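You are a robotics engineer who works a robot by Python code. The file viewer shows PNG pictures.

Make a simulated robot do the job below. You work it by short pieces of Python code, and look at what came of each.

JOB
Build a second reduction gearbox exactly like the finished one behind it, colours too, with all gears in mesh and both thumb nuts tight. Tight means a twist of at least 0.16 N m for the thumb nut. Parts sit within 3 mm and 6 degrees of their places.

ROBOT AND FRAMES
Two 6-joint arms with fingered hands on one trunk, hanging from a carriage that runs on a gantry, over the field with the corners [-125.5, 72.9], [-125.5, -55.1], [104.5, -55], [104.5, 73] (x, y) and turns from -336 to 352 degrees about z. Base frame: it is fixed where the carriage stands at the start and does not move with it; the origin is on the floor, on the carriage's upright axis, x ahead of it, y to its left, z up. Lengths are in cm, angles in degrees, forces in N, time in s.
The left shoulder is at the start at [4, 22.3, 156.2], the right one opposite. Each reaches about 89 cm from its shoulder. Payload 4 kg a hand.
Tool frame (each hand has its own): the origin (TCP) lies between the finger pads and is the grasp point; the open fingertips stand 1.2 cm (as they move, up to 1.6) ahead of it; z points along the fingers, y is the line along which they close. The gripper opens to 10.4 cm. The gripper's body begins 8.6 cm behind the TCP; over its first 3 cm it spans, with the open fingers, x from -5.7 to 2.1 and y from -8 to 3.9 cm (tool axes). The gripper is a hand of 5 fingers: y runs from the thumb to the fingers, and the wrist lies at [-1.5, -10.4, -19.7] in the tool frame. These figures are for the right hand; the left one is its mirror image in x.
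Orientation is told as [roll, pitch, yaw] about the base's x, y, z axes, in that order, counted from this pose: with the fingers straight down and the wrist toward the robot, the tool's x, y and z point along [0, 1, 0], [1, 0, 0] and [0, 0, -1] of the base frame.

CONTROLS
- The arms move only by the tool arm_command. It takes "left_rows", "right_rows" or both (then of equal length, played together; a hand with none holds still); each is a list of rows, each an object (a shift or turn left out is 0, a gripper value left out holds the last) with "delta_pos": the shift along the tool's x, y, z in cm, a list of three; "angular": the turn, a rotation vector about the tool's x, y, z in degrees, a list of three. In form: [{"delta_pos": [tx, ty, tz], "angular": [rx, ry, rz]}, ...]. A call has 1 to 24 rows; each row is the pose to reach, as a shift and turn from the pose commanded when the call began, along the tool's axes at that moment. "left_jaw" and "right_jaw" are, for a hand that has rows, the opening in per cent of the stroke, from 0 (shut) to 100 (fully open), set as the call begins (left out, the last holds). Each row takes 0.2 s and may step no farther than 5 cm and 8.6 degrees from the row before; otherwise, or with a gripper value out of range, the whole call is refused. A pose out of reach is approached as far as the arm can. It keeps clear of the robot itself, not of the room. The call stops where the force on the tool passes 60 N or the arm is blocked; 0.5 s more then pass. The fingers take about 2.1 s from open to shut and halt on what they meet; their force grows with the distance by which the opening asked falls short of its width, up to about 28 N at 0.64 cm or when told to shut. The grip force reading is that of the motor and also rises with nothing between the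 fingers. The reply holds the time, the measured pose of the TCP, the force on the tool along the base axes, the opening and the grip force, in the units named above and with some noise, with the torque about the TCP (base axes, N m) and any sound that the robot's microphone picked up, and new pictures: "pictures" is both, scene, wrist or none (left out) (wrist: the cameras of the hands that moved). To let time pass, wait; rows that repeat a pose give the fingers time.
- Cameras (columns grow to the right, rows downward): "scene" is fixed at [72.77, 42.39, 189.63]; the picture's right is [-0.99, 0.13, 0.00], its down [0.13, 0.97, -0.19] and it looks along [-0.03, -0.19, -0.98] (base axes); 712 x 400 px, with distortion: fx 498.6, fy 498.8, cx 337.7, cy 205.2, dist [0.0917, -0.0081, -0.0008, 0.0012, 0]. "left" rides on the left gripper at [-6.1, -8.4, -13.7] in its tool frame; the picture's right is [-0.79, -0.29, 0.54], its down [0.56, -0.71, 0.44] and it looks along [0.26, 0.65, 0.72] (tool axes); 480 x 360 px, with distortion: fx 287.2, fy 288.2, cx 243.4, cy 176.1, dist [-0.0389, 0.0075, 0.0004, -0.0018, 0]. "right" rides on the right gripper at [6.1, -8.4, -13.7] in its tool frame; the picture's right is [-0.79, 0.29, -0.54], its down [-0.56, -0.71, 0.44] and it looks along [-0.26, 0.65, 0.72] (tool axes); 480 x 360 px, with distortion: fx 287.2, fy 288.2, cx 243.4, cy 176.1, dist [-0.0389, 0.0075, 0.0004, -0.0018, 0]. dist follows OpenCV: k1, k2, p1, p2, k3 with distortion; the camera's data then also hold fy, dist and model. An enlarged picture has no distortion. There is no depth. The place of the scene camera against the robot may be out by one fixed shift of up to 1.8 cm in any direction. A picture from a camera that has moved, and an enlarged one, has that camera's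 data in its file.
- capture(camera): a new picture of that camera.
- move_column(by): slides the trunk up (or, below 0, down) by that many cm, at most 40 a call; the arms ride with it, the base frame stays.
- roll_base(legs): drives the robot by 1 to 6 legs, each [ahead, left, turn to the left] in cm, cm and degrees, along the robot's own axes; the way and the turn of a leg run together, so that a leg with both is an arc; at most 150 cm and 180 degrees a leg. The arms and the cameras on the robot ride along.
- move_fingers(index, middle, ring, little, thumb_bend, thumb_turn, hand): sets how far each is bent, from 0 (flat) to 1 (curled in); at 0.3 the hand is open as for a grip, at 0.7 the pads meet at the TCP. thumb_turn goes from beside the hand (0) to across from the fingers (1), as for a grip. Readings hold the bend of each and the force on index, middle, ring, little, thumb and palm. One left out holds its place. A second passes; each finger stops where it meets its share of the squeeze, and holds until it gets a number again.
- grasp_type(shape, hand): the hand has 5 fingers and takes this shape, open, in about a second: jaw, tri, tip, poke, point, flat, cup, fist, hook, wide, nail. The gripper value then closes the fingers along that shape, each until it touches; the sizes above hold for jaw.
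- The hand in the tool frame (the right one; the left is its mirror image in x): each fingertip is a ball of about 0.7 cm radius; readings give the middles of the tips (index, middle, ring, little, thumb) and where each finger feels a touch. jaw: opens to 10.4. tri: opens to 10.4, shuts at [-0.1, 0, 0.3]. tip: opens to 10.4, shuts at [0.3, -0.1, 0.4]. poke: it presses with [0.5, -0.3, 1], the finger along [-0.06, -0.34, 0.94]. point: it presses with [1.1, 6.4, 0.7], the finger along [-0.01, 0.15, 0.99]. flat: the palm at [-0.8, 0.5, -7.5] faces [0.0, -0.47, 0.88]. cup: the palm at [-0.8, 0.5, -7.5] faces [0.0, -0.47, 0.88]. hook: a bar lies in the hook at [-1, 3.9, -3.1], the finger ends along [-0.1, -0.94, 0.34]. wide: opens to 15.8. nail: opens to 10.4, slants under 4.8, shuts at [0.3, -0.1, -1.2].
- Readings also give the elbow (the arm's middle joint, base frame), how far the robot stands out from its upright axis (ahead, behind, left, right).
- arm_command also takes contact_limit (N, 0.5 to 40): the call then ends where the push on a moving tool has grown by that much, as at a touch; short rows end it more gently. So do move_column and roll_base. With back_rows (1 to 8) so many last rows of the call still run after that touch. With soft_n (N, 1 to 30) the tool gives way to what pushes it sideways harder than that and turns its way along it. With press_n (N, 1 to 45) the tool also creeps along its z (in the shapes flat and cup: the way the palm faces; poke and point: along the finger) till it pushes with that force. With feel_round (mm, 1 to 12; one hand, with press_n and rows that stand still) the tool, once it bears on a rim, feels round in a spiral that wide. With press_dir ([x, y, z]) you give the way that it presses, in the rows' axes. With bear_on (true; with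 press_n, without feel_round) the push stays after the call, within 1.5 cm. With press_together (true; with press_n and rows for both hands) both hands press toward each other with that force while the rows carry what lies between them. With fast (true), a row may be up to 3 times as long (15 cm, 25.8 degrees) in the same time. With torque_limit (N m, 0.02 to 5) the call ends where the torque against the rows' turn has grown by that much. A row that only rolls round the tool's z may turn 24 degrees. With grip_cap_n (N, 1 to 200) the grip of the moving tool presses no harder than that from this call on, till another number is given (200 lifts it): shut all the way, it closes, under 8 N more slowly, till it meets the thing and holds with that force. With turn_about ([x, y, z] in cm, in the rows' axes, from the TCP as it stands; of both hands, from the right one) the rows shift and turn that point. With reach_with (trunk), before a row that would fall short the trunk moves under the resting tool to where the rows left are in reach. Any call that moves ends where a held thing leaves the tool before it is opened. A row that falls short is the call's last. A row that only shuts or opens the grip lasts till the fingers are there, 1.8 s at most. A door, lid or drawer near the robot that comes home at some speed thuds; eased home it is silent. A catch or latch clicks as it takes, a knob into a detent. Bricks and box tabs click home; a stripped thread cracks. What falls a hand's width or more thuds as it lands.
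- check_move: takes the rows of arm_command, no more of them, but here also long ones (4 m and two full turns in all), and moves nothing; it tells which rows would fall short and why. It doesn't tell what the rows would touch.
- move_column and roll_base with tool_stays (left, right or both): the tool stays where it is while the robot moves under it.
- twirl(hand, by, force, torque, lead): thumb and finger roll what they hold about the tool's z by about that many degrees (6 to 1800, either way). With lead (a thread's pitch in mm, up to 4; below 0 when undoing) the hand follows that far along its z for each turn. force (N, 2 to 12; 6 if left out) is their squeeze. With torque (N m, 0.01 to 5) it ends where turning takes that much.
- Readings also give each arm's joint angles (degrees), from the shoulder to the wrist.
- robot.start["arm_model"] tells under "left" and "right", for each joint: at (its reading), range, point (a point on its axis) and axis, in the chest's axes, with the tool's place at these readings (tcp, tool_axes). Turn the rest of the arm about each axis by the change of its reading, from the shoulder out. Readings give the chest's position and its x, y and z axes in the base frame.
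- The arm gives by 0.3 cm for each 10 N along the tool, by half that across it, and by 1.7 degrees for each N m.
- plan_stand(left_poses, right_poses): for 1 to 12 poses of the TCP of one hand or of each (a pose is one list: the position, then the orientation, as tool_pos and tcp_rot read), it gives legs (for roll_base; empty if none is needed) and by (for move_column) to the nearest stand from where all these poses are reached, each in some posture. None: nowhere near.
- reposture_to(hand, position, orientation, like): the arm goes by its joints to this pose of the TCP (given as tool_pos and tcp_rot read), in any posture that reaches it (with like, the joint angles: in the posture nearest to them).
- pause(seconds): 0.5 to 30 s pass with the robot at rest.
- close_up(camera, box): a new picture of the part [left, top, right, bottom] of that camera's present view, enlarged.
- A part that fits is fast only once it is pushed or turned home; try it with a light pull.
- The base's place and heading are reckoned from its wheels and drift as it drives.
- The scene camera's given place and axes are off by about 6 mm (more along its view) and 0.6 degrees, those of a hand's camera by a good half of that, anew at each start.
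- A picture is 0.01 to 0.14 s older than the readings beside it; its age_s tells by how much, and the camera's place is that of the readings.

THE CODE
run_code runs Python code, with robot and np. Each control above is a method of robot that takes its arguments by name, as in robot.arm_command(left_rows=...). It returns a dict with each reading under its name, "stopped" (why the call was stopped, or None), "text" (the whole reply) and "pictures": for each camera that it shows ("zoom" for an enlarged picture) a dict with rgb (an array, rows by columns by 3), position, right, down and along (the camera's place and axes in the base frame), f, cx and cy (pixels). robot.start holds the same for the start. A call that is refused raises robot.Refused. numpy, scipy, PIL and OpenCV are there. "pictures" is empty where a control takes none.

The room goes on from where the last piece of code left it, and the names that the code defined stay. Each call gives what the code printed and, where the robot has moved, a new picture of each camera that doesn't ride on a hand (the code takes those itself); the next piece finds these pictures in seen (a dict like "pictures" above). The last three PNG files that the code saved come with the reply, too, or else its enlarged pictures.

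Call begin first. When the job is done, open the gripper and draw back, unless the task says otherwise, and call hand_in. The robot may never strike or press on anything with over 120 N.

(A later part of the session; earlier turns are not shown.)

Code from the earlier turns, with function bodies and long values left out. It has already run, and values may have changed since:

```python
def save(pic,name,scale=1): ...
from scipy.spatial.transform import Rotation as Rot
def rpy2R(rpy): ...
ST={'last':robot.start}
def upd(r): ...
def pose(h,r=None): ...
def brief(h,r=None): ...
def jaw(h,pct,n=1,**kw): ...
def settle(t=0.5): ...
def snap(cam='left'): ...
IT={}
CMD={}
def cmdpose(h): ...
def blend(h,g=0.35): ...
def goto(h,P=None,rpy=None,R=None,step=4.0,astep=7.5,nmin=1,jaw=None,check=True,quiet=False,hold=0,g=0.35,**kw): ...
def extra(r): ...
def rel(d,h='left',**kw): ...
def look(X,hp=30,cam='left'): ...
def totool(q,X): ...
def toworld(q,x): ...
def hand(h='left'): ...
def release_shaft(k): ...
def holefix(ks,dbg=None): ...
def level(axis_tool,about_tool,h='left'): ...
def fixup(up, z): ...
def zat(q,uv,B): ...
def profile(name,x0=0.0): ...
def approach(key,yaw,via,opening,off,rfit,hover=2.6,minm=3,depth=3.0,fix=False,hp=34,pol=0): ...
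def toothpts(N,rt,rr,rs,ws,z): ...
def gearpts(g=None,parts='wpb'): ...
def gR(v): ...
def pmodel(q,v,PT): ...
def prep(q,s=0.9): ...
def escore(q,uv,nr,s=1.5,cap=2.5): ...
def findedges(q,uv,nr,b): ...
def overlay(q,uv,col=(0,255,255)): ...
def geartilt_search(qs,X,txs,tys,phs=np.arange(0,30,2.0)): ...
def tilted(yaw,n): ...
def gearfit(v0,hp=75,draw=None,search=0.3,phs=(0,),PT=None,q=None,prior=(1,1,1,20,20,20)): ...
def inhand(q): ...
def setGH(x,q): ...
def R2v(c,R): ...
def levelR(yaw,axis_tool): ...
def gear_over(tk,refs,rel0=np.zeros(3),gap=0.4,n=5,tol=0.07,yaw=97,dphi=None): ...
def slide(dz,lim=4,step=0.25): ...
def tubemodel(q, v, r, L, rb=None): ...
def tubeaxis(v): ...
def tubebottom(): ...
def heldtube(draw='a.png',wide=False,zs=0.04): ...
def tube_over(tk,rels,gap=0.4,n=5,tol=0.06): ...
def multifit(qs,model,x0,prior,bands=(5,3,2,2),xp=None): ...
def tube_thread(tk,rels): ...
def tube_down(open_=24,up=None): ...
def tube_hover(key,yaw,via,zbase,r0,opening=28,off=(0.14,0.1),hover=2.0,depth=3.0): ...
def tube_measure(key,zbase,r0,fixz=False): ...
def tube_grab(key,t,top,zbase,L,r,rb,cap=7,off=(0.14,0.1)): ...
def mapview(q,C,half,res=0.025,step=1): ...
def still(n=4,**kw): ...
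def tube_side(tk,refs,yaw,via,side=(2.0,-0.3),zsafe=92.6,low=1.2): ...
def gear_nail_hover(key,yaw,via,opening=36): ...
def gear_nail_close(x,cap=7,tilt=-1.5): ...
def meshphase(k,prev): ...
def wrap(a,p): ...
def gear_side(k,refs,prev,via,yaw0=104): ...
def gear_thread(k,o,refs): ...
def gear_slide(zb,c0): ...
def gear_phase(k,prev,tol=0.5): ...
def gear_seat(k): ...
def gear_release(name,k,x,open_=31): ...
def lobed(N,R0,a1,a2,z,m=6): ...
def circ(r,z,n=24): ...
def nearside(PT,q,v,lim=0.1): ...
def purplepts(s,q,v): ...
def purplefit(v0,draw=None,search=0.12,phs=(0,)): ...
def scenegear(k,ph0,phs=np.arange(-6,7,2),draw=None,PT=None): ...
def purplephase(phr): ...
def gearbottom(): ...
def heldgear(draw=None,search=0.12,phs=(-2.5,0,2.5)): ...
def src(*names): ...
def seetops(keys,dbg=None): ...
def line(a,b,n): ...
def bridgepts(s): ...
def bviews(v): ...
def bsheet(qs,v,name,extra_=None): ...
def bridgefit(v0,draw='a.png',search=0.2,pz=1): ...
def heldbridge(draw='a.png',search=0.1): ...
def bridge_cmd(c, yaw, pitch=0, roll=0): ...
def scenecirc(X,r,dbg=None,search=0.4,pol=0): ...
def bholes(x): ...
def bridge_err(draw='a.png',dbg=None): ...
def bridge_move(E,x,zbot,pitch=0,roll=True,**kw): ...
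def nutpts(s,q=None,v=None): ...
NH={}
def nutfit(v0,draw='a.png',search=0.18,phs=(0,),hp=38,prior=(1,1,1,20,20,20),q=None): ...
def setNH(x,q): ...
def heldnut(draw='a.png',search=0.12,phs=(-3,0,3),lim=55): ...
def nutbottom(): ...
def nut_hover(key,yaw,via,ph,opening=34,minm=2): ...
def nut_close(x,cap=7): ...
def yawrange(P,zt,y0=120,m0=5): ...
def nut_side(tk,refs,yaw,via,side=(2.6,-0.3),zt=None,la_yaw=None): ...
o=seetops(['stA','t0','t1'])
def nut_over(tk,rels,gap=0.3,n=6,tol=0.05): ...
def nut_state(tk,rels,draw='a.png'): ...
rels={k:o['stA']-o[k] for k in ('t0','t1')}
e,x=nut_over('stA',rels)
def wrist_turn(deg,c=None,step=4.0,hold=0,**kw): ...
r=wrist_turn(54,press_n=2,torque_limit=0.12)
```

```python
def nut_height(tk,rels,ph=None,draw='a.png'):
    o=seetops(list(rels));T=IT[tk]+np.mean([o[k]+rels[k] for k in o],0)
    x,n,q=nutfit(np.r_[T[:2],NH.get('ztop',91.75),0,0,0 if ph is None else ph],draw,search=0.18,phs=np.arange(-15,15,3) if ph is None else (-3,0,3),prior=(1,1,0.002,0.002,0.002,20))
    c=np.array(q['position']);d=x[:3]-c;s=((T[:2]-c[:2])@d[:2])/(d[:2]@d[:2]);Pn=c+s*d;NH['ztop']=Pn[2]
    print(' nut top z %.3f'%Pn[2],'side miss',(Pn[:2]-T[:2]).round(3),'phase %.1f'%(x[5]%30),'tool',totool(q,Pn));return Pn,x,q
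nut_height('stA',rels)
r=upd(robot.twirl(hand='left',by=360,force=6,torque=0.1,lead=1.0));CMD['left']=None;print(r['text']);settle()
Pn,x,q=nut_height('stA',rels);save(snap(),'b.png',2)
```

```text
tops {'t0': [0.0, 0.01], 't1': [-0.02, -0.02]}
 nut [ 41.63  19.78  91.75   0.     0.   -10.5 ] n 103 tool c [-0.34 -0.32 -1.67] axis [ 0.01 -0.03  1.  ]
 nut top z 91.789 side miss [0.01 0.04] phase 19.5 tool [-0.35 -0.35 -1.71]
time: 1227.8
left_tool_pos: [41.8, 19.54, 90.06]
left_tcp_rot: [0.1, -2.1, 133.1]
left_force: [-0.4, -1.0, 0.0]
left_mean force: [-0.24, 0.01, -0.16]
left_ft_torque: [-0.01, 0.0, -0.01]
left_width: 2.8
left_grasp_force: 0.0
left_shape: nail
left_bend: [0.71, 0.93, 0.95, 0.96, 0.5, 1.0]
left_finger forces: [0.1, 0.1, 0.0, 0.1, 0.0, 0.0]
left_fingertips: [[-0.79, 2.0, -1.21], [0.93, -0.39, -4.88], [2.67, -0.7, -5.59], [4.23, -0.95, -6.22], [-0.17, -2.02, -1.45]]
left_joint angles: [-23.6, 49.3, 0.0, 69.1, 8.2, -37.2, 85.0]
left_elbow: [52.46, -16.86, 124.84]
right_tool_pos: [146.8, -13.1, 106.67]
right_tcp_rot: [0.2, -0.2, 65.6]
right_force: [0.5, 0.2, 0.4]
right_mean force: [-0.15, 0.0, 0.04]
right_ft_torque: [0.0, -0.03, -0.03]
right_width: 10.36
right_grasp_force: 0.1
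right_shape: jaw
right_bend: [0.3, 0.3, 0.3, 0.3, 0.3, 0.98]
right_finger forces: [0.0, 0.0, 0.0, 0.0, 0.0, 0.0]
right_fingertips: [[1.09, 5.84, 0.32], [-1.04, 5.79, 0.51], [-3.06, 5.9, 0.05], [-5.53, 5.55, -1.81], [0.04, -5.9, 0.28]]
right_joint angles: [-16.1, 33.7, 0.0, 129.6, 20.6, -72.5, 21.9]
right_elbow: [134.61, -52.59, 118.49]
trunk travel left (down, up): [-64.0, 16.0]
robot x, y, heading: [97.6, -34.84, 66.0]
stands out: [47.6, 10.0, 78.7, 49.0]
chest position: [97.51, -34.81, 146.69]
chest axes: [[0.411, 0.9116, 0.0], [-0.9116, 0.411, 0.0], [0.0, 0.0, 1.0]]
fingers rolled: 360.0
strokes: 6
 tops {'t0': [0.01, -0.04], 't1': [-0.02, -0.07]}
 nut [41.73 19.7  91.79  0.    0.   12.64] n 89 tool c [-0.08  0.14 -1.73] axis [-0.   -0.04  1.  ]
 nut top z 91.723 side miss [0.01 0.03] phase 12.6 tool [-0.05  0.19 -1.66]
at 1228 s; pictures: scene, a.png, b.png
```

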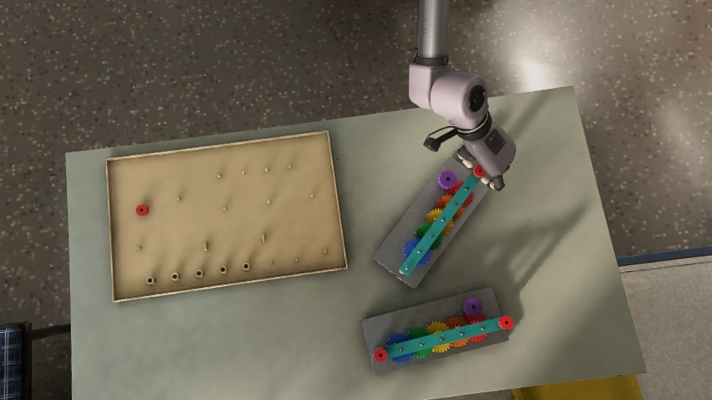

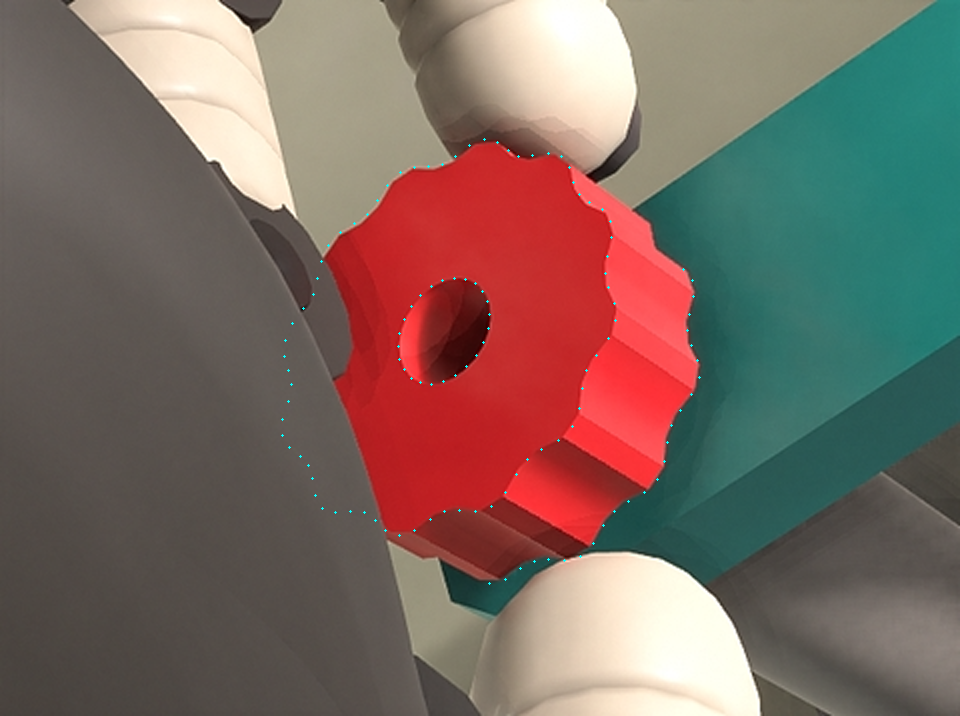

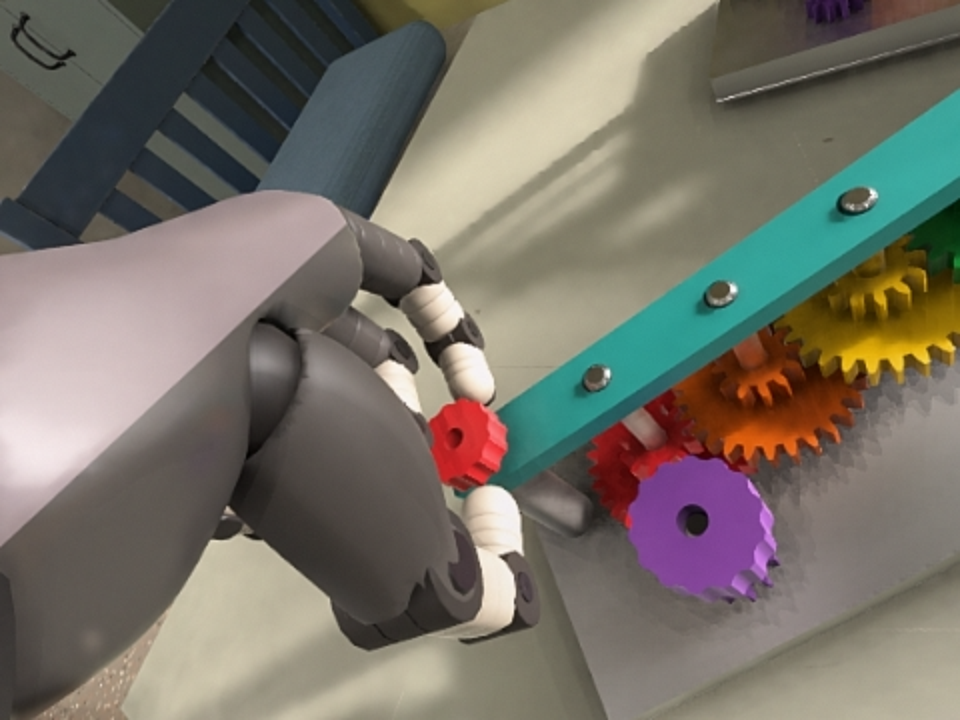

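```python
def nut_centre(tk,rels,yaw=134,top=-1.66,off=(-0.40,-0.12),tilt=-1.5,n=4):
    Rt=rpy2R([0,0,yaw])@Rot.from_rotvec(np.radians([tilt,0,0])).as_matrix()
    for i in range(n):
        settle();Pn,x,q=nut_height(tk,rels);t=totool(q,Pn)
        if np.linalg.norm(t[:2]-off)<0.09 and abs(t[2]-top)<0.1 and np.degrees(Rot.from_matrix(q['Rt'].T@Rt).magnitude())<1.5 or i==n-1: break
        pc,Rc=cmdpose('left');goto('left',pc+Rc@t-Rt@np.r_[off,top],R=Rt,step=0.4,astep=4,g=0,quiet=True,check=False)
    return Pn,x
def twirl(by,**kw):
    r=upd(robot.twirl(hand='left',by=by,**kw));CMD['left']=None;extra(r)
    print([l for l in r['text'].split('\n') if not l.startswith(('right_','left_bend','left_joint','left_elbow','trunk','robot','stands','chest','left_shape'))],r['stopped']);return r
Pn,x=nut_centre('stA',rels)
r=twirl(720,force=6,torque=0.08,lead=1.0);settle();Pn,x,q=nut_height('stA',rels);save(snap(),'b.png',2)
```

```text
tops {'t0': [0.01, -0.04], 't1': [-0.02, -0.07]}
 nut [41.67 19.72 91.72  0.    0.   12.46] n 98 tool c [-0.06  0.18 -1.66] axis [-0.   -0.04  1.  ]
 nut top z 91.716 side miss [0.01 0.03] phase 12.5 tool [-0.05  0.19 -1.65]
 tops {'t0': [-0.07, 0.1], 't1': [-0.08, 0.09]}
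 nut [41.56 19.84 91.72  0.    0.   12.56] n 110 tool c [-0.38 -0.08 -1.57] axis [-0.   -0.02  1.  ]
 nut top z 91.744 side miss [-0. -0.] phase 12.6 tool [-0.4 -0.1 -1.6]
['time: 1290.8', 'left_tool_pos: [41.49, 20.04, 90.1]', 'left_tcp_rot: [1.1, -1.2, 124.2]', 'left_force: [0.1, -0.9, -0.3]', 'left_mean force: [0.01, -0.03, 0.06]', 'left_ft_torque: [-0.02, 0.0, -0.04]', 'left_width: 3.09', 'left_grasp_force: 0.1', 'left_finger forces: [0.0, 0.0, 0.0, 0.0, 0.1, 0.0]', 'left_fingertips: [[-0.84, 2.07, -1.21], [0.93, -0.39, -4.88], [2.58, -0.71, -5.42], [4.2, -0.94, -6.21], [-0.1, -2.25, -1.3]]', 'fingers rolled: 430.0', 'strokes: 7'] None
 tops {'t0': [-0.09, 0.06], 't1': [-0.09, 0.06]}
 nut [41.65 19.76 91.74  0.    0.    1.62] n 80 tool c [ 0.04 -0.27 -1.6 ] axis [-0.02 -0.02  1.  ]
 nut top z 91.647 side miss [-0.   -0.01] phase 1.6 tool [ 0.09 -0.2  -1.5 ]
at 1291 s; pictures: scene, a.png, b.png
```

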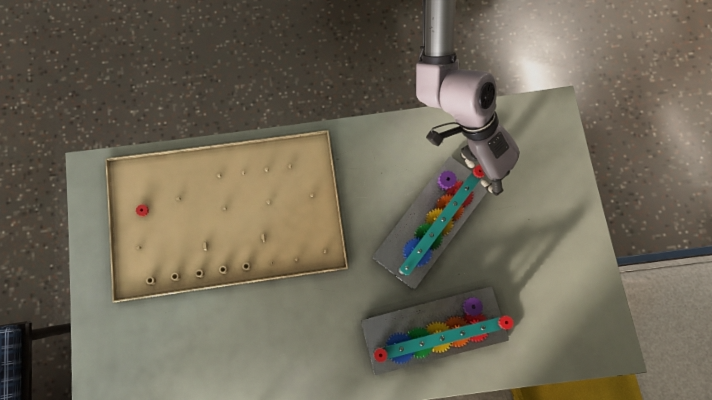

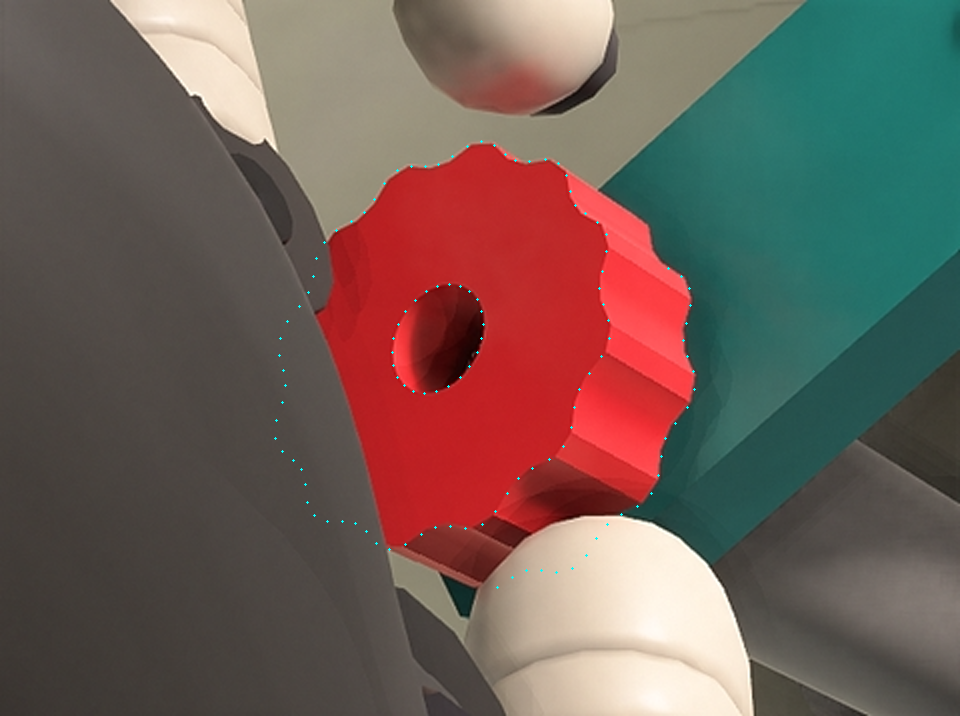

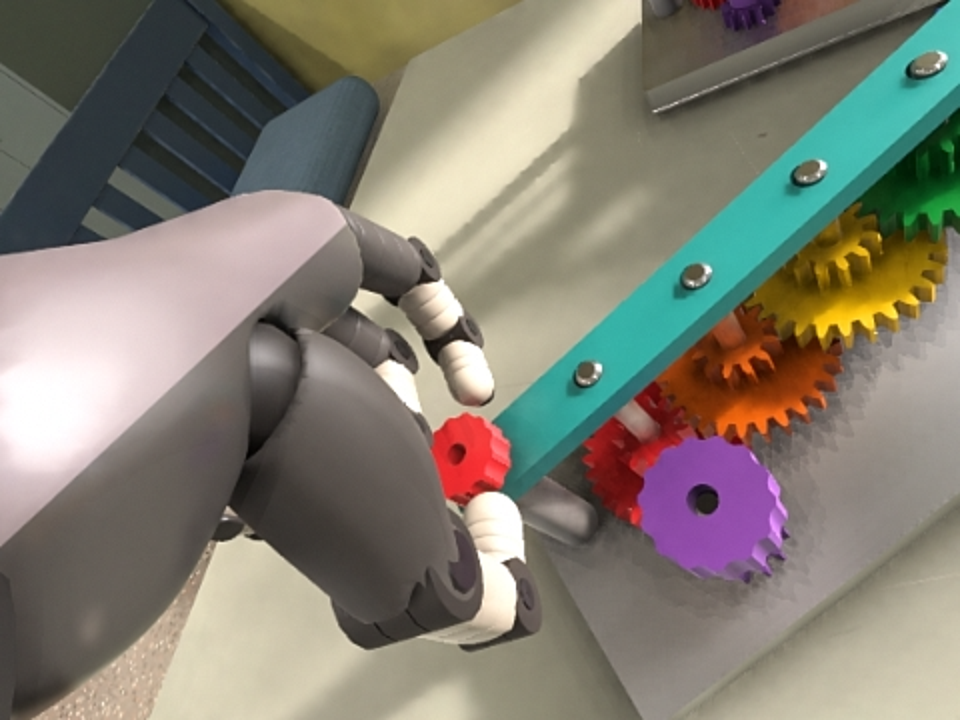

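```python
Pn,x=nut_centre('stA',rels)
r=twirl(720,force=6,torque=0.08,lead=1.0);settle();Pn,x,q=nut_height('stA',rels);print(r.keys())
```

```text
tops {'t0': [-0.09, 0.06], 't1': [-0.09, 0.06]}
 nut [41.57 19.79 91.65  0.    0.    1.59] n 90 tool c [ 0.08 -0.2  -1.5 ] axis [-0.02 -0.02  1.  ]
 nut top z 91.639 side miss [-0.   -0.01] phase 1.6 tool [ 0.08 -0.2  -1.5 ]
 tops {'t0': [-0.06, 0.11], 't1': [-0.06, 0.12]}
 nut [41.6  19.82 91.64  0.    0.    1.7 ] n 107 tool c [-0.32 -0.16 -1.55] axis [ 0.   -0.03  1.  ]
 nut top z 91.636 side miss [-0.01 -0.03] phase 1.7 tool [-0.32 -0.15 -1.54]
 tops {'t0': [-0.03, 0.11], 't1': [-0.04, 0.11]}
 nut [41.63 19.84 91.64  0.    0.    1.65] n 119 tool c [-0.49 -0.05 -1.68] axis [ 0.   -0.03  1.  ]
 nut top z 91.624 side miss [-0.   -0.01] phase 1.7 tool [-0.49 -0.04 -1.67]
 tops {'t0': [-0.07, 0.06], 't1': [-0.09, 0.05]}
 nut [41.59 19.79 91.62  0.    0.    1.76] n 109 tool c [-0.43 -0.13 -1.72] axis [ 0.   -0.03  1.  ]
 nut top z 91.613 side miss [0. 0.] phase 1.8 tool [-0.42 -0.12 -1.7 ]
['time: 1361.5', 'left_tool_pos: [41.56, 19.81, 89.94]', 'left_tcp_rot: [0.4, -2.0, 124.2]', 'left_force: [-0.5, 0.4, -0.7]', 'left_mean force: [-0.33, -0.06, -0.05]', 'left_ft_torque: [0.01, -0.02, 0.02]', 'left_width: 2.89', 'left_grasp_force: 0.0', 'left_finger forces: [0.1, 0.0, 0.0, 0.0, 0.1, 0.0]', 'left_fingertips: [[-0.82, 1.99, -1.21], [0.97, -0.29, -4.83], [2.58, -0.69, -5.58], [4.2, -0.94, -6.21], [0.0, -2.27, -1.31]]', 'fingers rolled: 311.0', 'strokes: 8'] None
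 tops {'t0': [0.03, -0.01], 't1': [0.01, -0.01]}
 nut [41.74 19.7  91.61  0.    0.    9.56] n 85 tool c [-0.09 -0.2  -1.68] axis [-0.01 -0.03  1.  ]
 nut top z 91.541 side miss [-0.   -0.01] phase 9.6 tool [-0.06 -0.15 -1.61]
dict_keys(['stopped', 'text', 'time', 'left_tool_pos', 'left_tcp_rot', 'left_force', 'left_mean force', 'left_ft_torque', 'left_width', 'left_grasp_force', 'left_shape', 'left_bend', 'left_finger forces', 'left_fingertips', 'left_joint angles', 'left_elbow', 'right_tool_pos', 'right_tcp_rot', 'right_force', 'right_mean force', 'right_ft_torque', 'right_width', 'right_grasp_force', 'right_shape', 'right_bend', 'right_finger forces', 'right_fingertips', 'right_joint angles', 'right_elbow', 'trunk travel left (down, up)', 'robot x, y, heading', 'stands out', 'chest position', 'chest axes', 'fingers rolled', 'strokes', 'pictures'])
at 1362 s; pictures: scene, a.png
```

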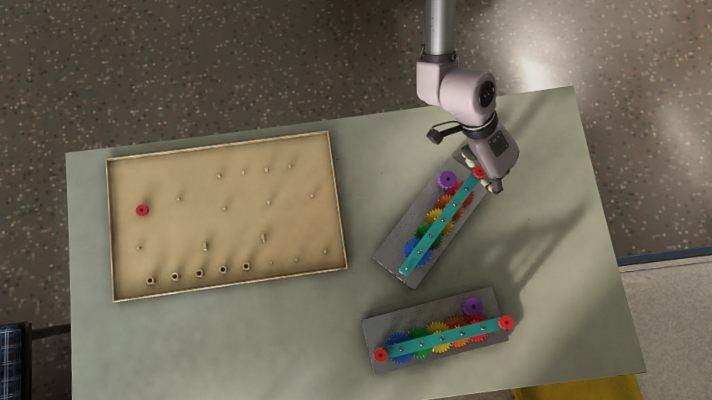

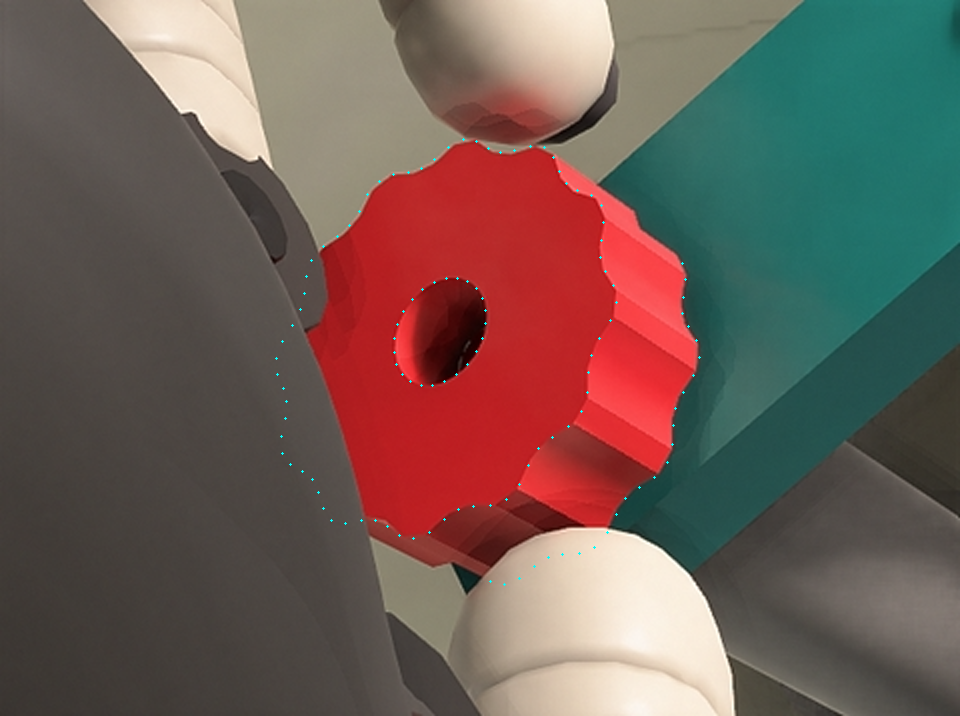

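```python
Pn,x=nut_centre('stA',rels,n=3)
r=twirl(720,force=6,torque=0.08,lead=1.0);settle();Pn,x,q=nut_height('stA',rels)
```

```text
tops {'t0': [0.03, -0.01], 't1': [0.01, -0.01]}
 nut [41.68 19.72 91.54  0.    0.    9.47] n 91 tool c [-0.06 -0.16 -1.61] axis [-0.01 -0.03  1.  ]
 nut top z 91.532 side miss [-0.   -0.01] phase 9.5 tool [-0.06 -0.15 -1.6 ]
 tops {'t0': [-0.07, 0.08], 't1': [-0.09, 0.07]}
 nut [41.58 19.82 91.53  0.    0.    9.3 ] n 102 tool c [-0.39 -0.13 -1.74] axis [-0.   -0.03  1.  ]
 nut top z 91.531 side miss [0.   0.01] phase 9.3 tool [-0.39 -0.13 -1.74]
['time: 1399.0', 'left_tool_pos: [41.38, 19.88, 89.84]', 'left_tcp_rot: [0.6, -1.1, 127.3]', 'left_force: [0.0, -0.8, -0.3]', 'left_mean force: [0.27, 0.07, 0.29]', 'left_ft_torque: [0.0, 0.02, 0.01]', 'left_width: 2.84', 'left_grasp_force: 0.1', 'left_finger forces: [0.1, 0.1, 0.1, 0.1, 0.0, 0.0]', 'left_fingertips: [[-0.79, 2.08, -1.05], [0.99, -0.34, -4.68], [2.59, -0.67, -5.6], [4.2, -0.94, -6.21], [-0.04, -2.3, -1.13]]', 'fingers rolled: 80.0', 'strokes: 3', 'stopped: the twist at the wrist rose to the torque asked for'] the twist at the wrist rose to the torque asked for
 tops {'t0': [0.02, 0.0], 't1': [0.01, -0.02]}
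 nut [41.68 19.76 91.53  0.    0.    3.09] n 83 tool c [-0.11 -0.28 -1.71] axis [-0.01 -0.02  1.  ]
 nut top z 91.529 side miss [0.01 0.03] phase 3.1 tool [-0.11 -0.28 -1.71]
at 1400 s; pictures: scene, a.png
```

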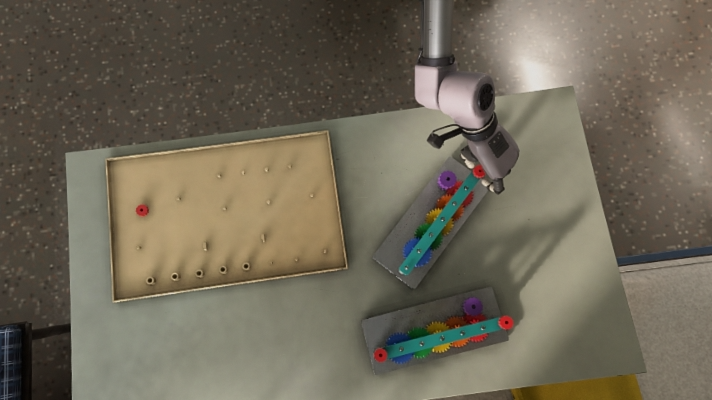

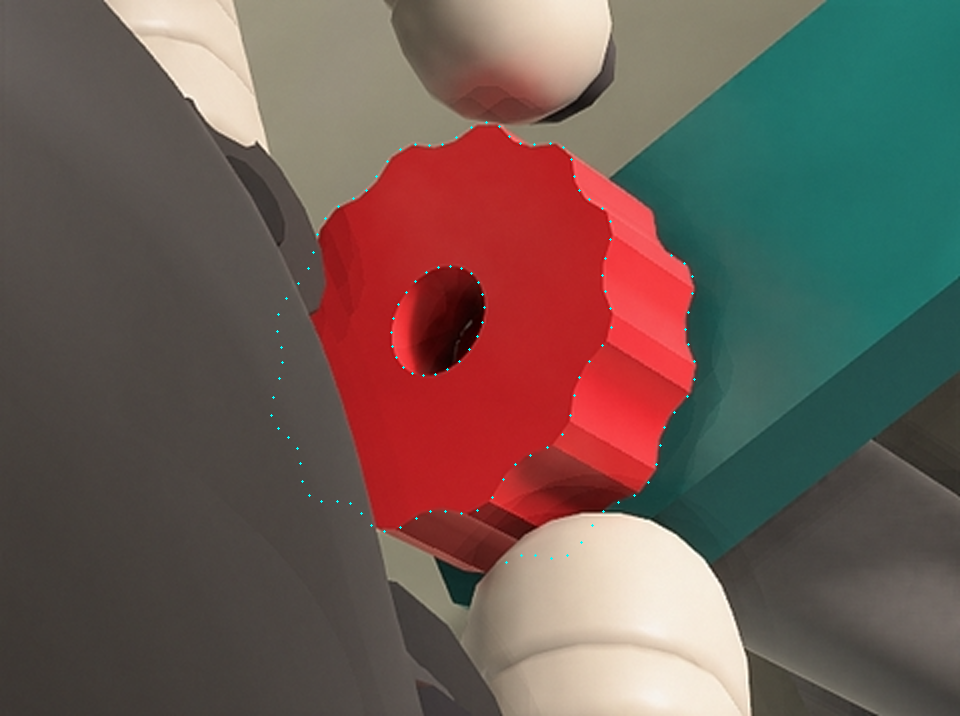

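```python
def wrench(n=8):
    F=[];T=[]
    for i in range(n):
        r=settle(0.5);F.append(r['left_mean force']);T.append(r['left_ft_torque'])
    return np.mean(F,0),np.mean(T,0),np.std(T,0)[2]
Pn,x=nut_centre('stA',rels,yaw=140,top=-1.72,n=4)
F0,T0,s=wrench(16);print('zero',F0,T0.round(3).tolist(),s)
jaw('left',0,grip_cap_n=20);settle(1);hand();brief('left');F,T,s=wrench(6);print(F,T.round(3).tolist());Pn,x,q=nut_height('stA',rels,ph=3)
```

```text
tops {'t0': [0.02, -0.0], 't1': [0.01, -0.03]}
 nut [41.68 19.76 91.53  0.    0.    3.05] n 84 tool c [-0.11 -0.28 -1.71] axis [-0.01 -0.02  1.  ]
 nut top z 91.529 side miss [0.01 0.03] phase 3.1 tool [-0.11 -0.28 -1.71]
 tops {'t0': [-0.04, 0.01], 't1': [-0.05, -0.0]}
 nut [41.63 19.77 91.53  0.    0.    3.07] n 104 tool c [-0.47 -0.02 -1.72] axis [-0.   -0.02  1.  ]
 nut top z 91.509 side miss [0.   0.03] phase 3.1 tool [-0.46 -0.   -1.7 ]
 tops {'t0': [-0.05, 0.07], 't1': [-0.05, 0.07]}
 nut [41.59 19.81 91.51  0.    0.    2.92] n 109 tool c [-0.37 -0.12 -1.64] axis [-0.   -0.03  1.  ]
 nut top z 91.533 side miss [0. 0.] phase 2.9 tool [-0.38 -0.14 -1.66]
zero [-0.08  0.    0.07] [0.002, -0.002, 0.003] 0.020530084632071052
tips [[-0.77, 1.49, -1.22], [0.93, -0.34, -5.93]] [-0.06, -1.75, -1.43] touch [[-0.66, 1.13, -1.35], None, None, None, [-0.03, -1.22, -1.38]] ff [17.5, 0.1, 0.0, 0.0, 16.7, 0.0] F [-1.12, 1.77, 0.03]
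left pos [41.41, 19.68, 89.78] rot [0.0, -1.4, 140.4] F [-1.12, 1.77, 0.03] w 1.95 g 20.6 ff [17.5, 0.1, 0.0, 0.0, 16.7, 0.0] stop None
[-0.08  0.28 -0.  ] [0.005, -0.003, -0.007]
 tops {'t0': [0.03, 0.04], 't1': [0.0, 0.03]}
 nut [41.7  19.79 91.53  0.    0.   -0.86] n 92 tool c [-0.35 -0.17 -1.76] axis [-0.   -0.03  1.  ]
 nut top z 91.506 side miss [0.   0.02] phase 29.1 tool [-0.34 -0.15 -1.73]
at 1416 s; pictures: scene, a.png
```

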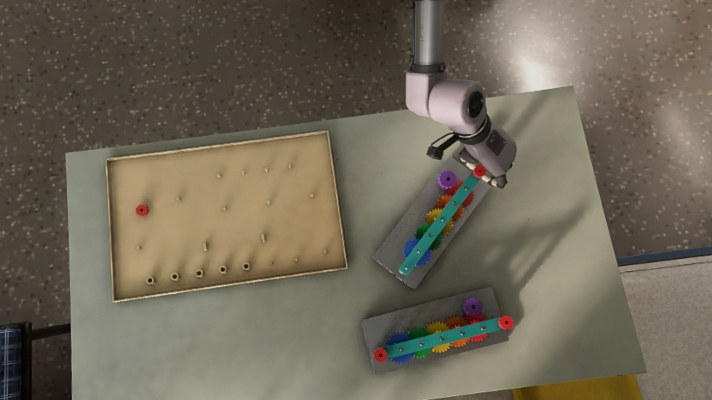

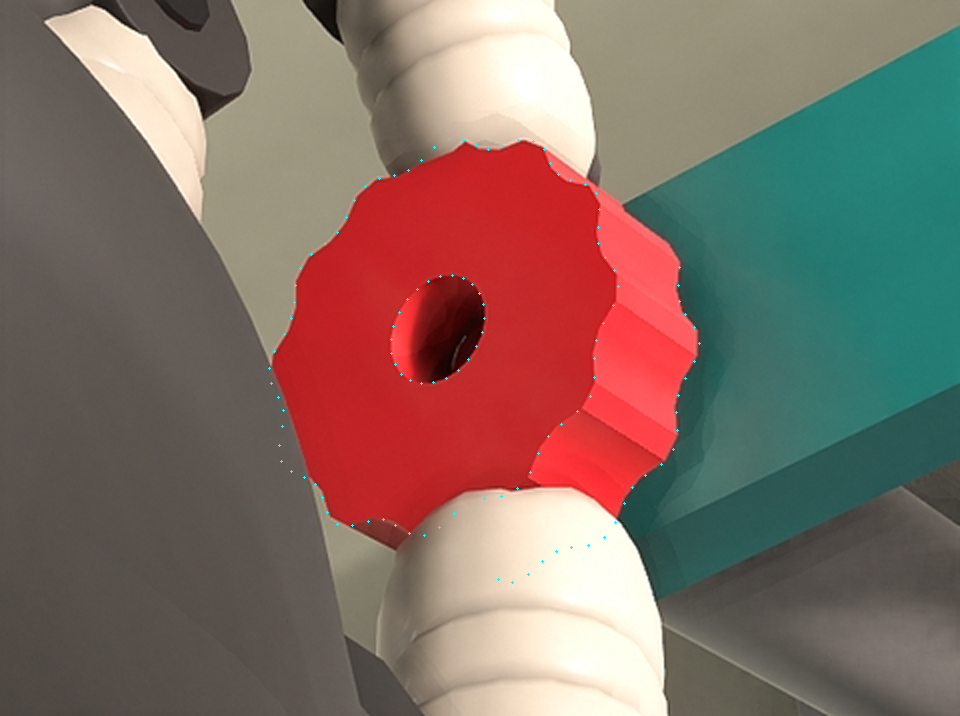

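```python
def nut_torque(cn,n=6):
    F,T,s=wrench(n);p,R=pose('left');rr=-(R@cn)/100.;tz=(T-T0+np.cross(rr,F-F0))[2];return tz,F
def tighten(tk,rels,ph,target=0.22,step=4,maxdeg=48):
    Pn,x,q=nut_height(tk,rels,ph=ph);cn=totool(q,Pn-[0,0,0.45]);tot=0;ph=x[5];log=[]
    while tot<maxdeg:
        p,R=cmdpose('left');ax=R.T@np.array([0,0,-1.])
        r=upd(robot.arm_command(left_rows=[dict(delta_pos=[0,0,0],angular=(ax*step*(i+1)/3).tolist()) for i in range(3)],turn_about=[float(a) for a in cn],torque_limit=0.3));CMD['left']=None;extra(r);tot+=step
        tz,F=nut_torque(cn);q=look(Pn-[0,0,0.5],38)
        x,n,q=nutfit(np.r_[Pn,0,0,ph-step/2],search=0.12,phs=(-3,-1.5,0,1.5,3),prior=(1,1,0.002,0.002,0.002,20),q=q);dph=x[5]-ph;ph=x[5]
        print('turn',tot,'yaw %.1f'%ST['last']['left_tcp_rot'][2],'Tz %.3f'%tz,'nut %.1f (%.1f)'%(ph,dph),'F',F.round(1),'ff',ST['last']['left_finger forces'],r['stopped']);log.append((tot,tz,ph))
        if tz>=target or r['stopped'] or np.linalg.norm(F)>8: break
    return ph,log
ph,log=tighten('stA',rels,-1,maxdeg=32)
```

```text
tops {'t0': [0.03, 0.04], 't1': [0.0, 0.03]}
 nut [41.68 19.79 91.51  0.    0.   -0.85] n 96 tool c [-0.34 -0.15 -1.73] axis [-0.   -0.03  1.  ]
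 nut top z 91.506 side miss [0.   0.02] phase 29.2 tool [-0.34 -0.15 -1.73]
 nut [41.56 19.79 91.51  0.    0.   -3.37] n 95 tool c [-0.38 -0.16 -1.7 ] axis [-0.   -0.03  1.  ]
turn 4 yaw 136.1 Tz 0.024 nut -3.4 (-2.5) F [-0.1 -0.1 -0. ] ff [17.4, 0.0, 0.0, 0.0, 17.5, 0.0] None
 nut [41.71 19.77 91.51  0.    0.   -7.51] n 94 tool c [-0.34 -0.17 -1.72] axis [-0.   -0.03  1.  ]
turn 8 yaw 132.5 Tz 0.024 nut -7.5 (-4.1) F [-1.9  0.4  0.1] ff [18.0, 0.0, 0.0, 0.0, 16.7, 0.0] None
 nut [ 41.69  19.78  91.51   0.     0.   -12.09] n 95 tool c [-0.31 -0.17 -1.64] axis [-0.   -0.03  1.  ]
turn 12 yaw 128.2 Tz 0.021 nut -12.1 (-4.6) F [-2.2 -1.3 -0. ] ff [18.1, 0.1, 0.1, 0.0, 18.0, 0.1] None
 nut [ 41.74  19.7   91.51   0.     0.   -15.6 ] n 91 tool c [-0.39 -0.22 -1.72] axis [-0.   -0.03  1.  ]
turn 16 yaw 124.1 Tz -0.003 nut -15.6 (-3.5) F [-0.3  0.  -0. ] ff [18.5, 0.1, 0.0, 0.0, 18.1, 0.0] None
 nut [ 41.58  19.82  91.51   0.     0.   -18.32] n 95 tool c [-0.35 -0.18 -1.62] axis [ 0.   -0.03  1.  ]
turn 20 yaw 120.3 Tz 0.018 nut -18.3 (-2.7) F [ 0.  -0.3  0.2] ff [17.5, 0.0, 0.0, 0.0, 18.4, 0.0] None
 nut [ 41.74  19.67  91.51   0.     0.   -22.7 ] n 88 tool c [-0.37 -0.23 -1.7 ] axis [-0.   -0.03  1.  ]
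turn 24 yaw 116.3 Tz 0.027 nut -22.7 (-4.4) F [-0.6  0.9 -0. ] ff [17.7, 0.0, 0.1, 0.0, 17.7, 0.1] None
 nut [ 41.72  19.74  91.51   0.     0.   -26.4 ] n 89 tool c [-0.39 -0.26 -1.71] axis [ 0.   -0.02  1.  ]
turn 28 yaw 112.4 Tz 0.029 nut -26.4 (-3.7) F [-0.2  0.7  0. ] ff [17.7, 0.0, 0.0, 0.0, 17.3, 0.0] None
 nut [ 41.73  19.68  91.51   0.     0.   -30.61] n 82 tool c [-0.39 -0.27 -1.7 ] axis [ 0.   -0.02  1.  ]
turn 32 yaw 108.3 Tz 0.011 nut -30.6 (-4.2) F [-0.9  1.2 -2. ] ff [17.5, 0.0, 0.0, 0.0, 16.1, 0.0] None
at 1448 s; pictures: scene, a.png
```

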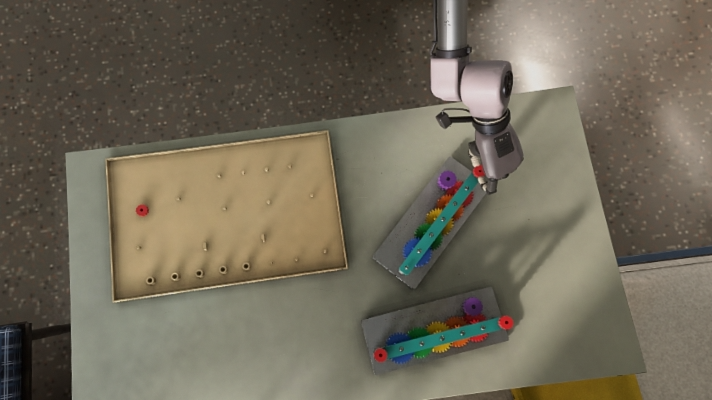

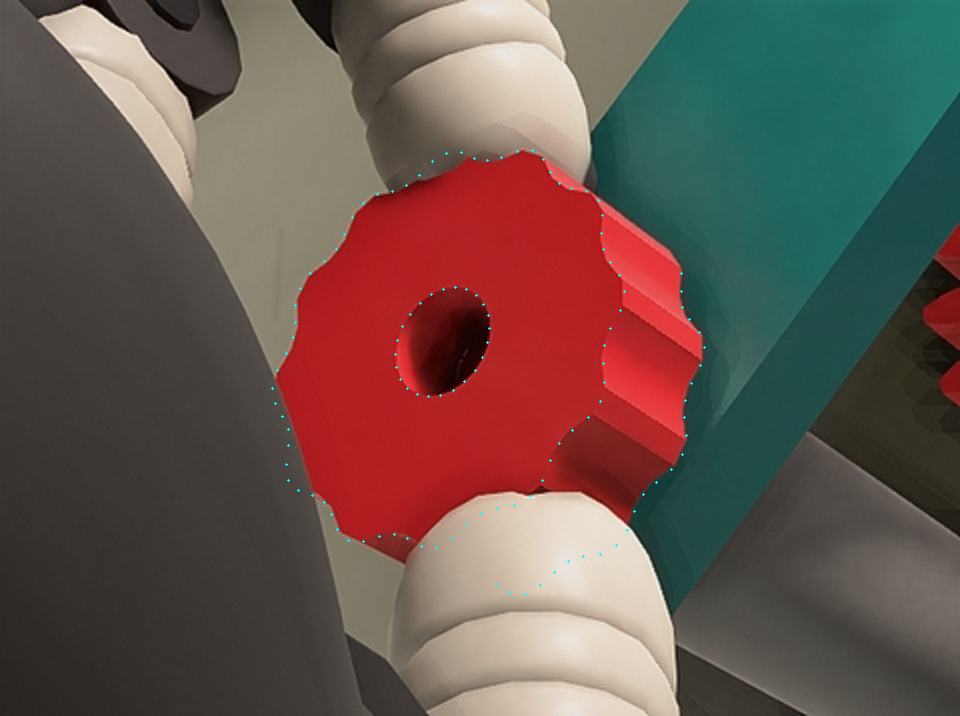

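```python
import io,contextlib
def quiet(f,*a,**k):
    with contextlib.redirect_stdout(io.StringIO()): return f(*a,**k)
def regrip(tk,rels,yaw0,cap=20,top=-1.64):
    jaw('left',31);settle();Pn,x,q=quiet(nut_height,tk,rels);ph=x[5]
    yaw=yaw0+wrap(ph+15+12-yaw0,30)   # pinch line in the flutes
    cn=totool(q,Pn);d=ST['last']['left_tcp_rot'][2]%360-yaw
    if abs(d)>3: quiet(wrist_turn,d,c=cn,step=6)
    Pn,x=quiet(nut_centre,tk,rels,yaw=yaw,top=top,n=3);jaw('left',0,grip_cap_n=cap);settle(1)
    Pn,x,q=quiet(nut_height,tk,rels,ph=x[5]);print('regrip yaw %.0f top %.3f phase %.1f->%.1f'%(yaw,Pn[2],ph,x[5]),'tool',totool(q,Pn),'ff',ST['last']['left_finger forces'],'F',ST['last']['left_mean force']);return Pn,x,q
def stroke(tk,rels,yaw0=160,deg=54,lim=0.14):
    Pn,x,q=regrip(tk,rels,yaw0);cn=totool(q,Pn-[0,0,0.45]);y0=ST['last']['left_tcp_rot'][2]
    r=quiet(wrist_turn,deg,c=cn,step=3,torque_limit=lim);tz,F=nut_torque(cn);dy=wrap(ST['last']['left_tcp_rot'][2]-y0,360)
    Pn,x2,q=quiet(nut_height,tk,rels);dph=dy+wrap(x2[5]-x[5]-dy,30)
    print(' turned %.1f nut %.1f Tz %.3f top %.3f'%(dy,dph,tz,Pn[2]),'F',F.round(1),r['stopped']);return tz,r,x2
for i in range(4):
    tz,r,x=stroke('stA',rels)
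    if tz>0.06 or r['stopped']: break
```

```text
regrip yaw 146 top 91.494 phase -0.7->-1.6 tool [-0.37 -0.23 -1.63] ff [17.9, 0.0, 0.0, 0.1, 16.8, 0.1] F [-0.22, 1.05, -0.07]
 turned -53.8 nut -52.2 Tz 0.004 top 91.491 F [-0.3  0.6  0.3] None
regrip yaw 153 top 91.514 phase 6.2->5.5 tool [-0.33 -0.16 -1.56] ff [18.3, 0.0, 0.1, 0.1, 16.3, 0.1] F [-1.11, 1.95, -0.41]
 turned -54.0 nut -50.9 Tz 0.032 top 91.493 F [-2.4  1.  -0. ] None
regrip yaw 162 top 91.471 phase -15.3->-15.6 tool [-0.34 -0.18 -1.63] ff [9.3, 0.0, 0.0, 0.0, 7.4, 0.0] F [-0.99, 1.55, -0.3]
 turned -54.1 nut -50.3 Tz 0.026 top 91.484 F [-1.7  1.6 -0.2] None
regrip yaw 171 top 91.468 phase -5.8->-5.8 tool [-0.38 -0.12 -1.54] ff [9.8, 0.0, 0.1, 0.1, 8.3, 0.0] F [-1.11, 0.05, 0.22]
 turned -53.4 nut -47.3 Tz 0.078 top 91.469 F [-1.1  0.5 -2.4] None
at 1509 s; pictures: scene, a.png
```

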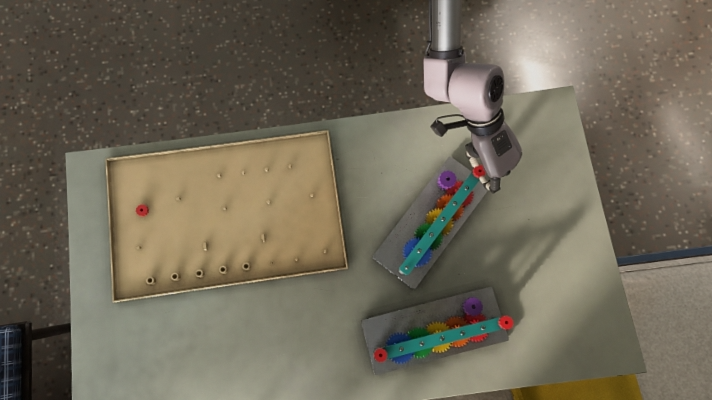

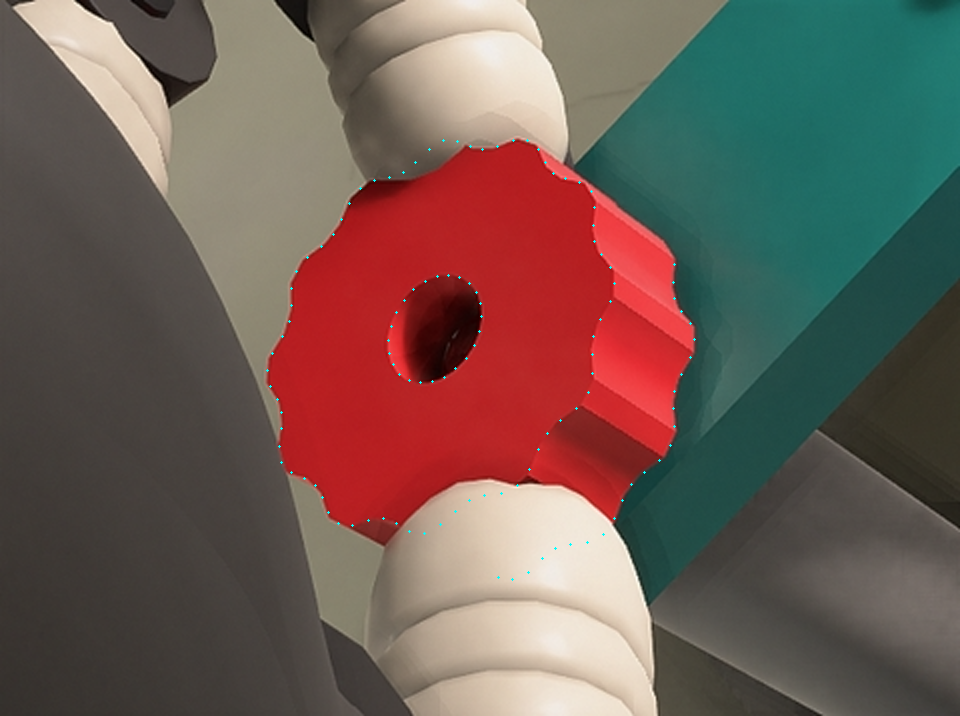

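```python
Pn,x,q=regrip('stA',rels,150,cap=22,top=-1.74);settle(2);hand()
ph,log=tighten('stA',rels,x[5],target=0.22,maxdeg=48)
```

```text
regrip yaw 154 top 91.488 phase 7.2->7.2 tool [-0.35 -0.18 -1.71] ff [19.2, 0.0, 0.0, 0.1, 18.1, 0.0] F [-1.62, 0.55, 0.18]
tips [[-0.71, 1.46, -1.22], [0.99, -0.29, -5.79]] [-0.02, -1.8, -1.43] touch [[-0.37, 1.12, -0.99], None, None, None, [-0.23, -1.33, -1.31]] ff [19.1, 0.0, 0.0, 0.1, 18.1, 0.1] F [-1.53, 0.2, 0.74]
 tops {'t0': [-0.06, 0.02], 't1': [-0.06, 0.03]}
 nut [41.6  19.75 91.49  0.    0.    7.19] n 104 tool c [-0.35 -0.18 -1.71] axis [-0.   -0.03  1.  ]
 nut top z 91.488 side miss [ 0.   -0.01] phase 7.2 tool [-0.35 -0.18 -1.71]
 nut [41.69 19.73 91.49  0.    0.    6.89] n 95 tool c [-0.42 -0.26 -1.82] axis [-0.   -0.03  1.  ]
turn 4 yaw 150.5 Tz 0.047 nut 6.9 (-0.3) F [-0.5  0.3  0.1] ff [19.3, 0.1, 0.0, 0.0, 18.6, 0.2] None
 nut [41.75 19.8  91.49  0.    0.    5.34] n 84 tool c [-0.46 -0.29 -1.87] axis [-0.   -0.03  1.  ]
turn 8 yaw 146.5 Tz 0.099 nut 5.3 (-1.6) F [-0.1  2.1  0.1] ff [20.1, 0.0, 0.0, 0.0, 18.4, 0.1] None
 nut [41.77 19.78 91.49  0.    0.    1.22] n 86 tool c [-0.43 -0.26 -1.84] axis [-0.   -0.02  1.  ]
turn 12 yaw 142.8 Tz 0.130 nut 1.2 (-4.1) F [-2.4  3.4  0.1] ff [21.0, 0.0, 0.0, 0.0, 16.8, 0.1] None
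 nut [41.75 19.77 91.49  0.    0.   -2.4 ] n 84 tool c [-0.44 -0.27 -1.87] axis [-0.   -0.03  1.  ]
turn 16 yaw 138.9 Tz 0.192 nut -2.4 (-3.6) F [-2.6  3.9  0. ] ff [22.0, 0.0, 0.0, 0.0, 17.3, 0.0] None
 nut [41.73 19.67 91.49  0.    0.   -4.71] n 87 tool c [-0.43 -0.28 -1.83] axis [-0.   -0.03  1.  ]
turn 20 yaw 134.9 Tz 0.261 nut -4.7 (-2.3) F [-2.2  1.4 -0.1] ff [20.8, 0.1, 0.0, 0.1, 18.2, 0.0] None
at 1538 s; pictures: scene, a.png
```

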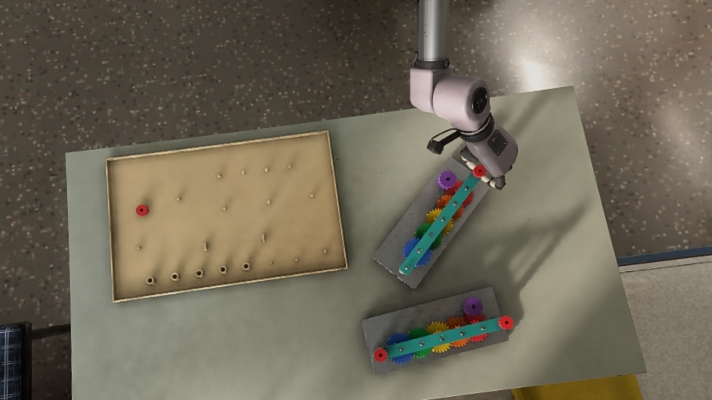

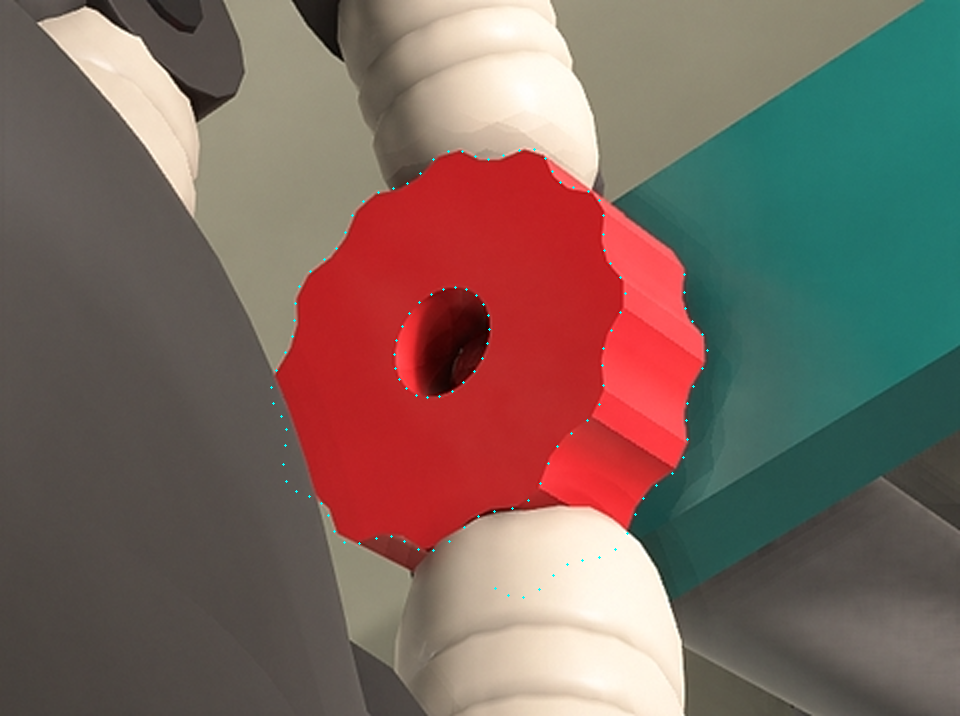

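```python
Pn,x,q=nut_height('stA',rels,ph=ph);tz,F=nut_torque(totool(q,Pn-[0,0,0.45]),12);print('Tz %.3f'%tz,F);hand()
r=jaw('left',33);extra(r);settle(1);hand();Pn,x,q=nut_height('stA',rels,ph=ph);NUTA=(Pn,x)
r=rel([0,0,4],step=0.5,contact_limit=4);settle();save(snap(),'b.png',2)
```

```text
tops {'t0': [0.04, -0.08], 't1': [0.01, -0.1]}
 nut [41.73 19.67 91.49  0.    0.   -4.68] n 87 tool c [-0.43 -0.28 -1.83] axis [-0.   -0.03  1.  ]
 nut top z 91.437 side miss [0.01 0.03] phase 25.3 tool [-0.41 -0.24 -1.77]
Tz 0.276 [-2.29  1.22  0.  ]
tips [[-0.67, 1.38, -1.2], [0.99, -0.25, -6.0]] [-0.09, -1.72, -1.31] touch [[-0.81, 1.03, -1.02], None, None, None, [0.05, -1.36, -1.17]] ff [21.3, 0.0, 0.0, 0.0, 18.8, 0.0] F [-1.88, 1.14, -0.29]
tips [[-0.87, 2.34, -1.15], [1.1, -0.42, -4.63]] [0.0, -2.48, -1.25] touch None ff [0.1, 0.0, 0.0, 0.0, 0.0, 0.0] F [-0.34, -0.21, -0.06]
 tops {'t0': [0.02, -0.07], 't1': [-0.01, -0.08]}
 nut [41.68 19.69 91.44  0.    0.   -4.63] n 99 tool c [-0.34 -0.15 -1.78] axis [-0.   -0.03  1.  ]
 nut top z 91.430 side miss [0.01 0.03] phase 25.4 tool [-0.33 -0.15 -1.78]
left pos [41.32, 19.51, 93.69] rot [0.1, -1.6, 134.4] F [-0.8, 0.7, -0.6] w 3.54 g 0.1 ff [0.0, 0.0, 0.0, 0.1, 0.0, 0.0] stop None
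at 1549 s; pictures: scene, a.png, b.png
```

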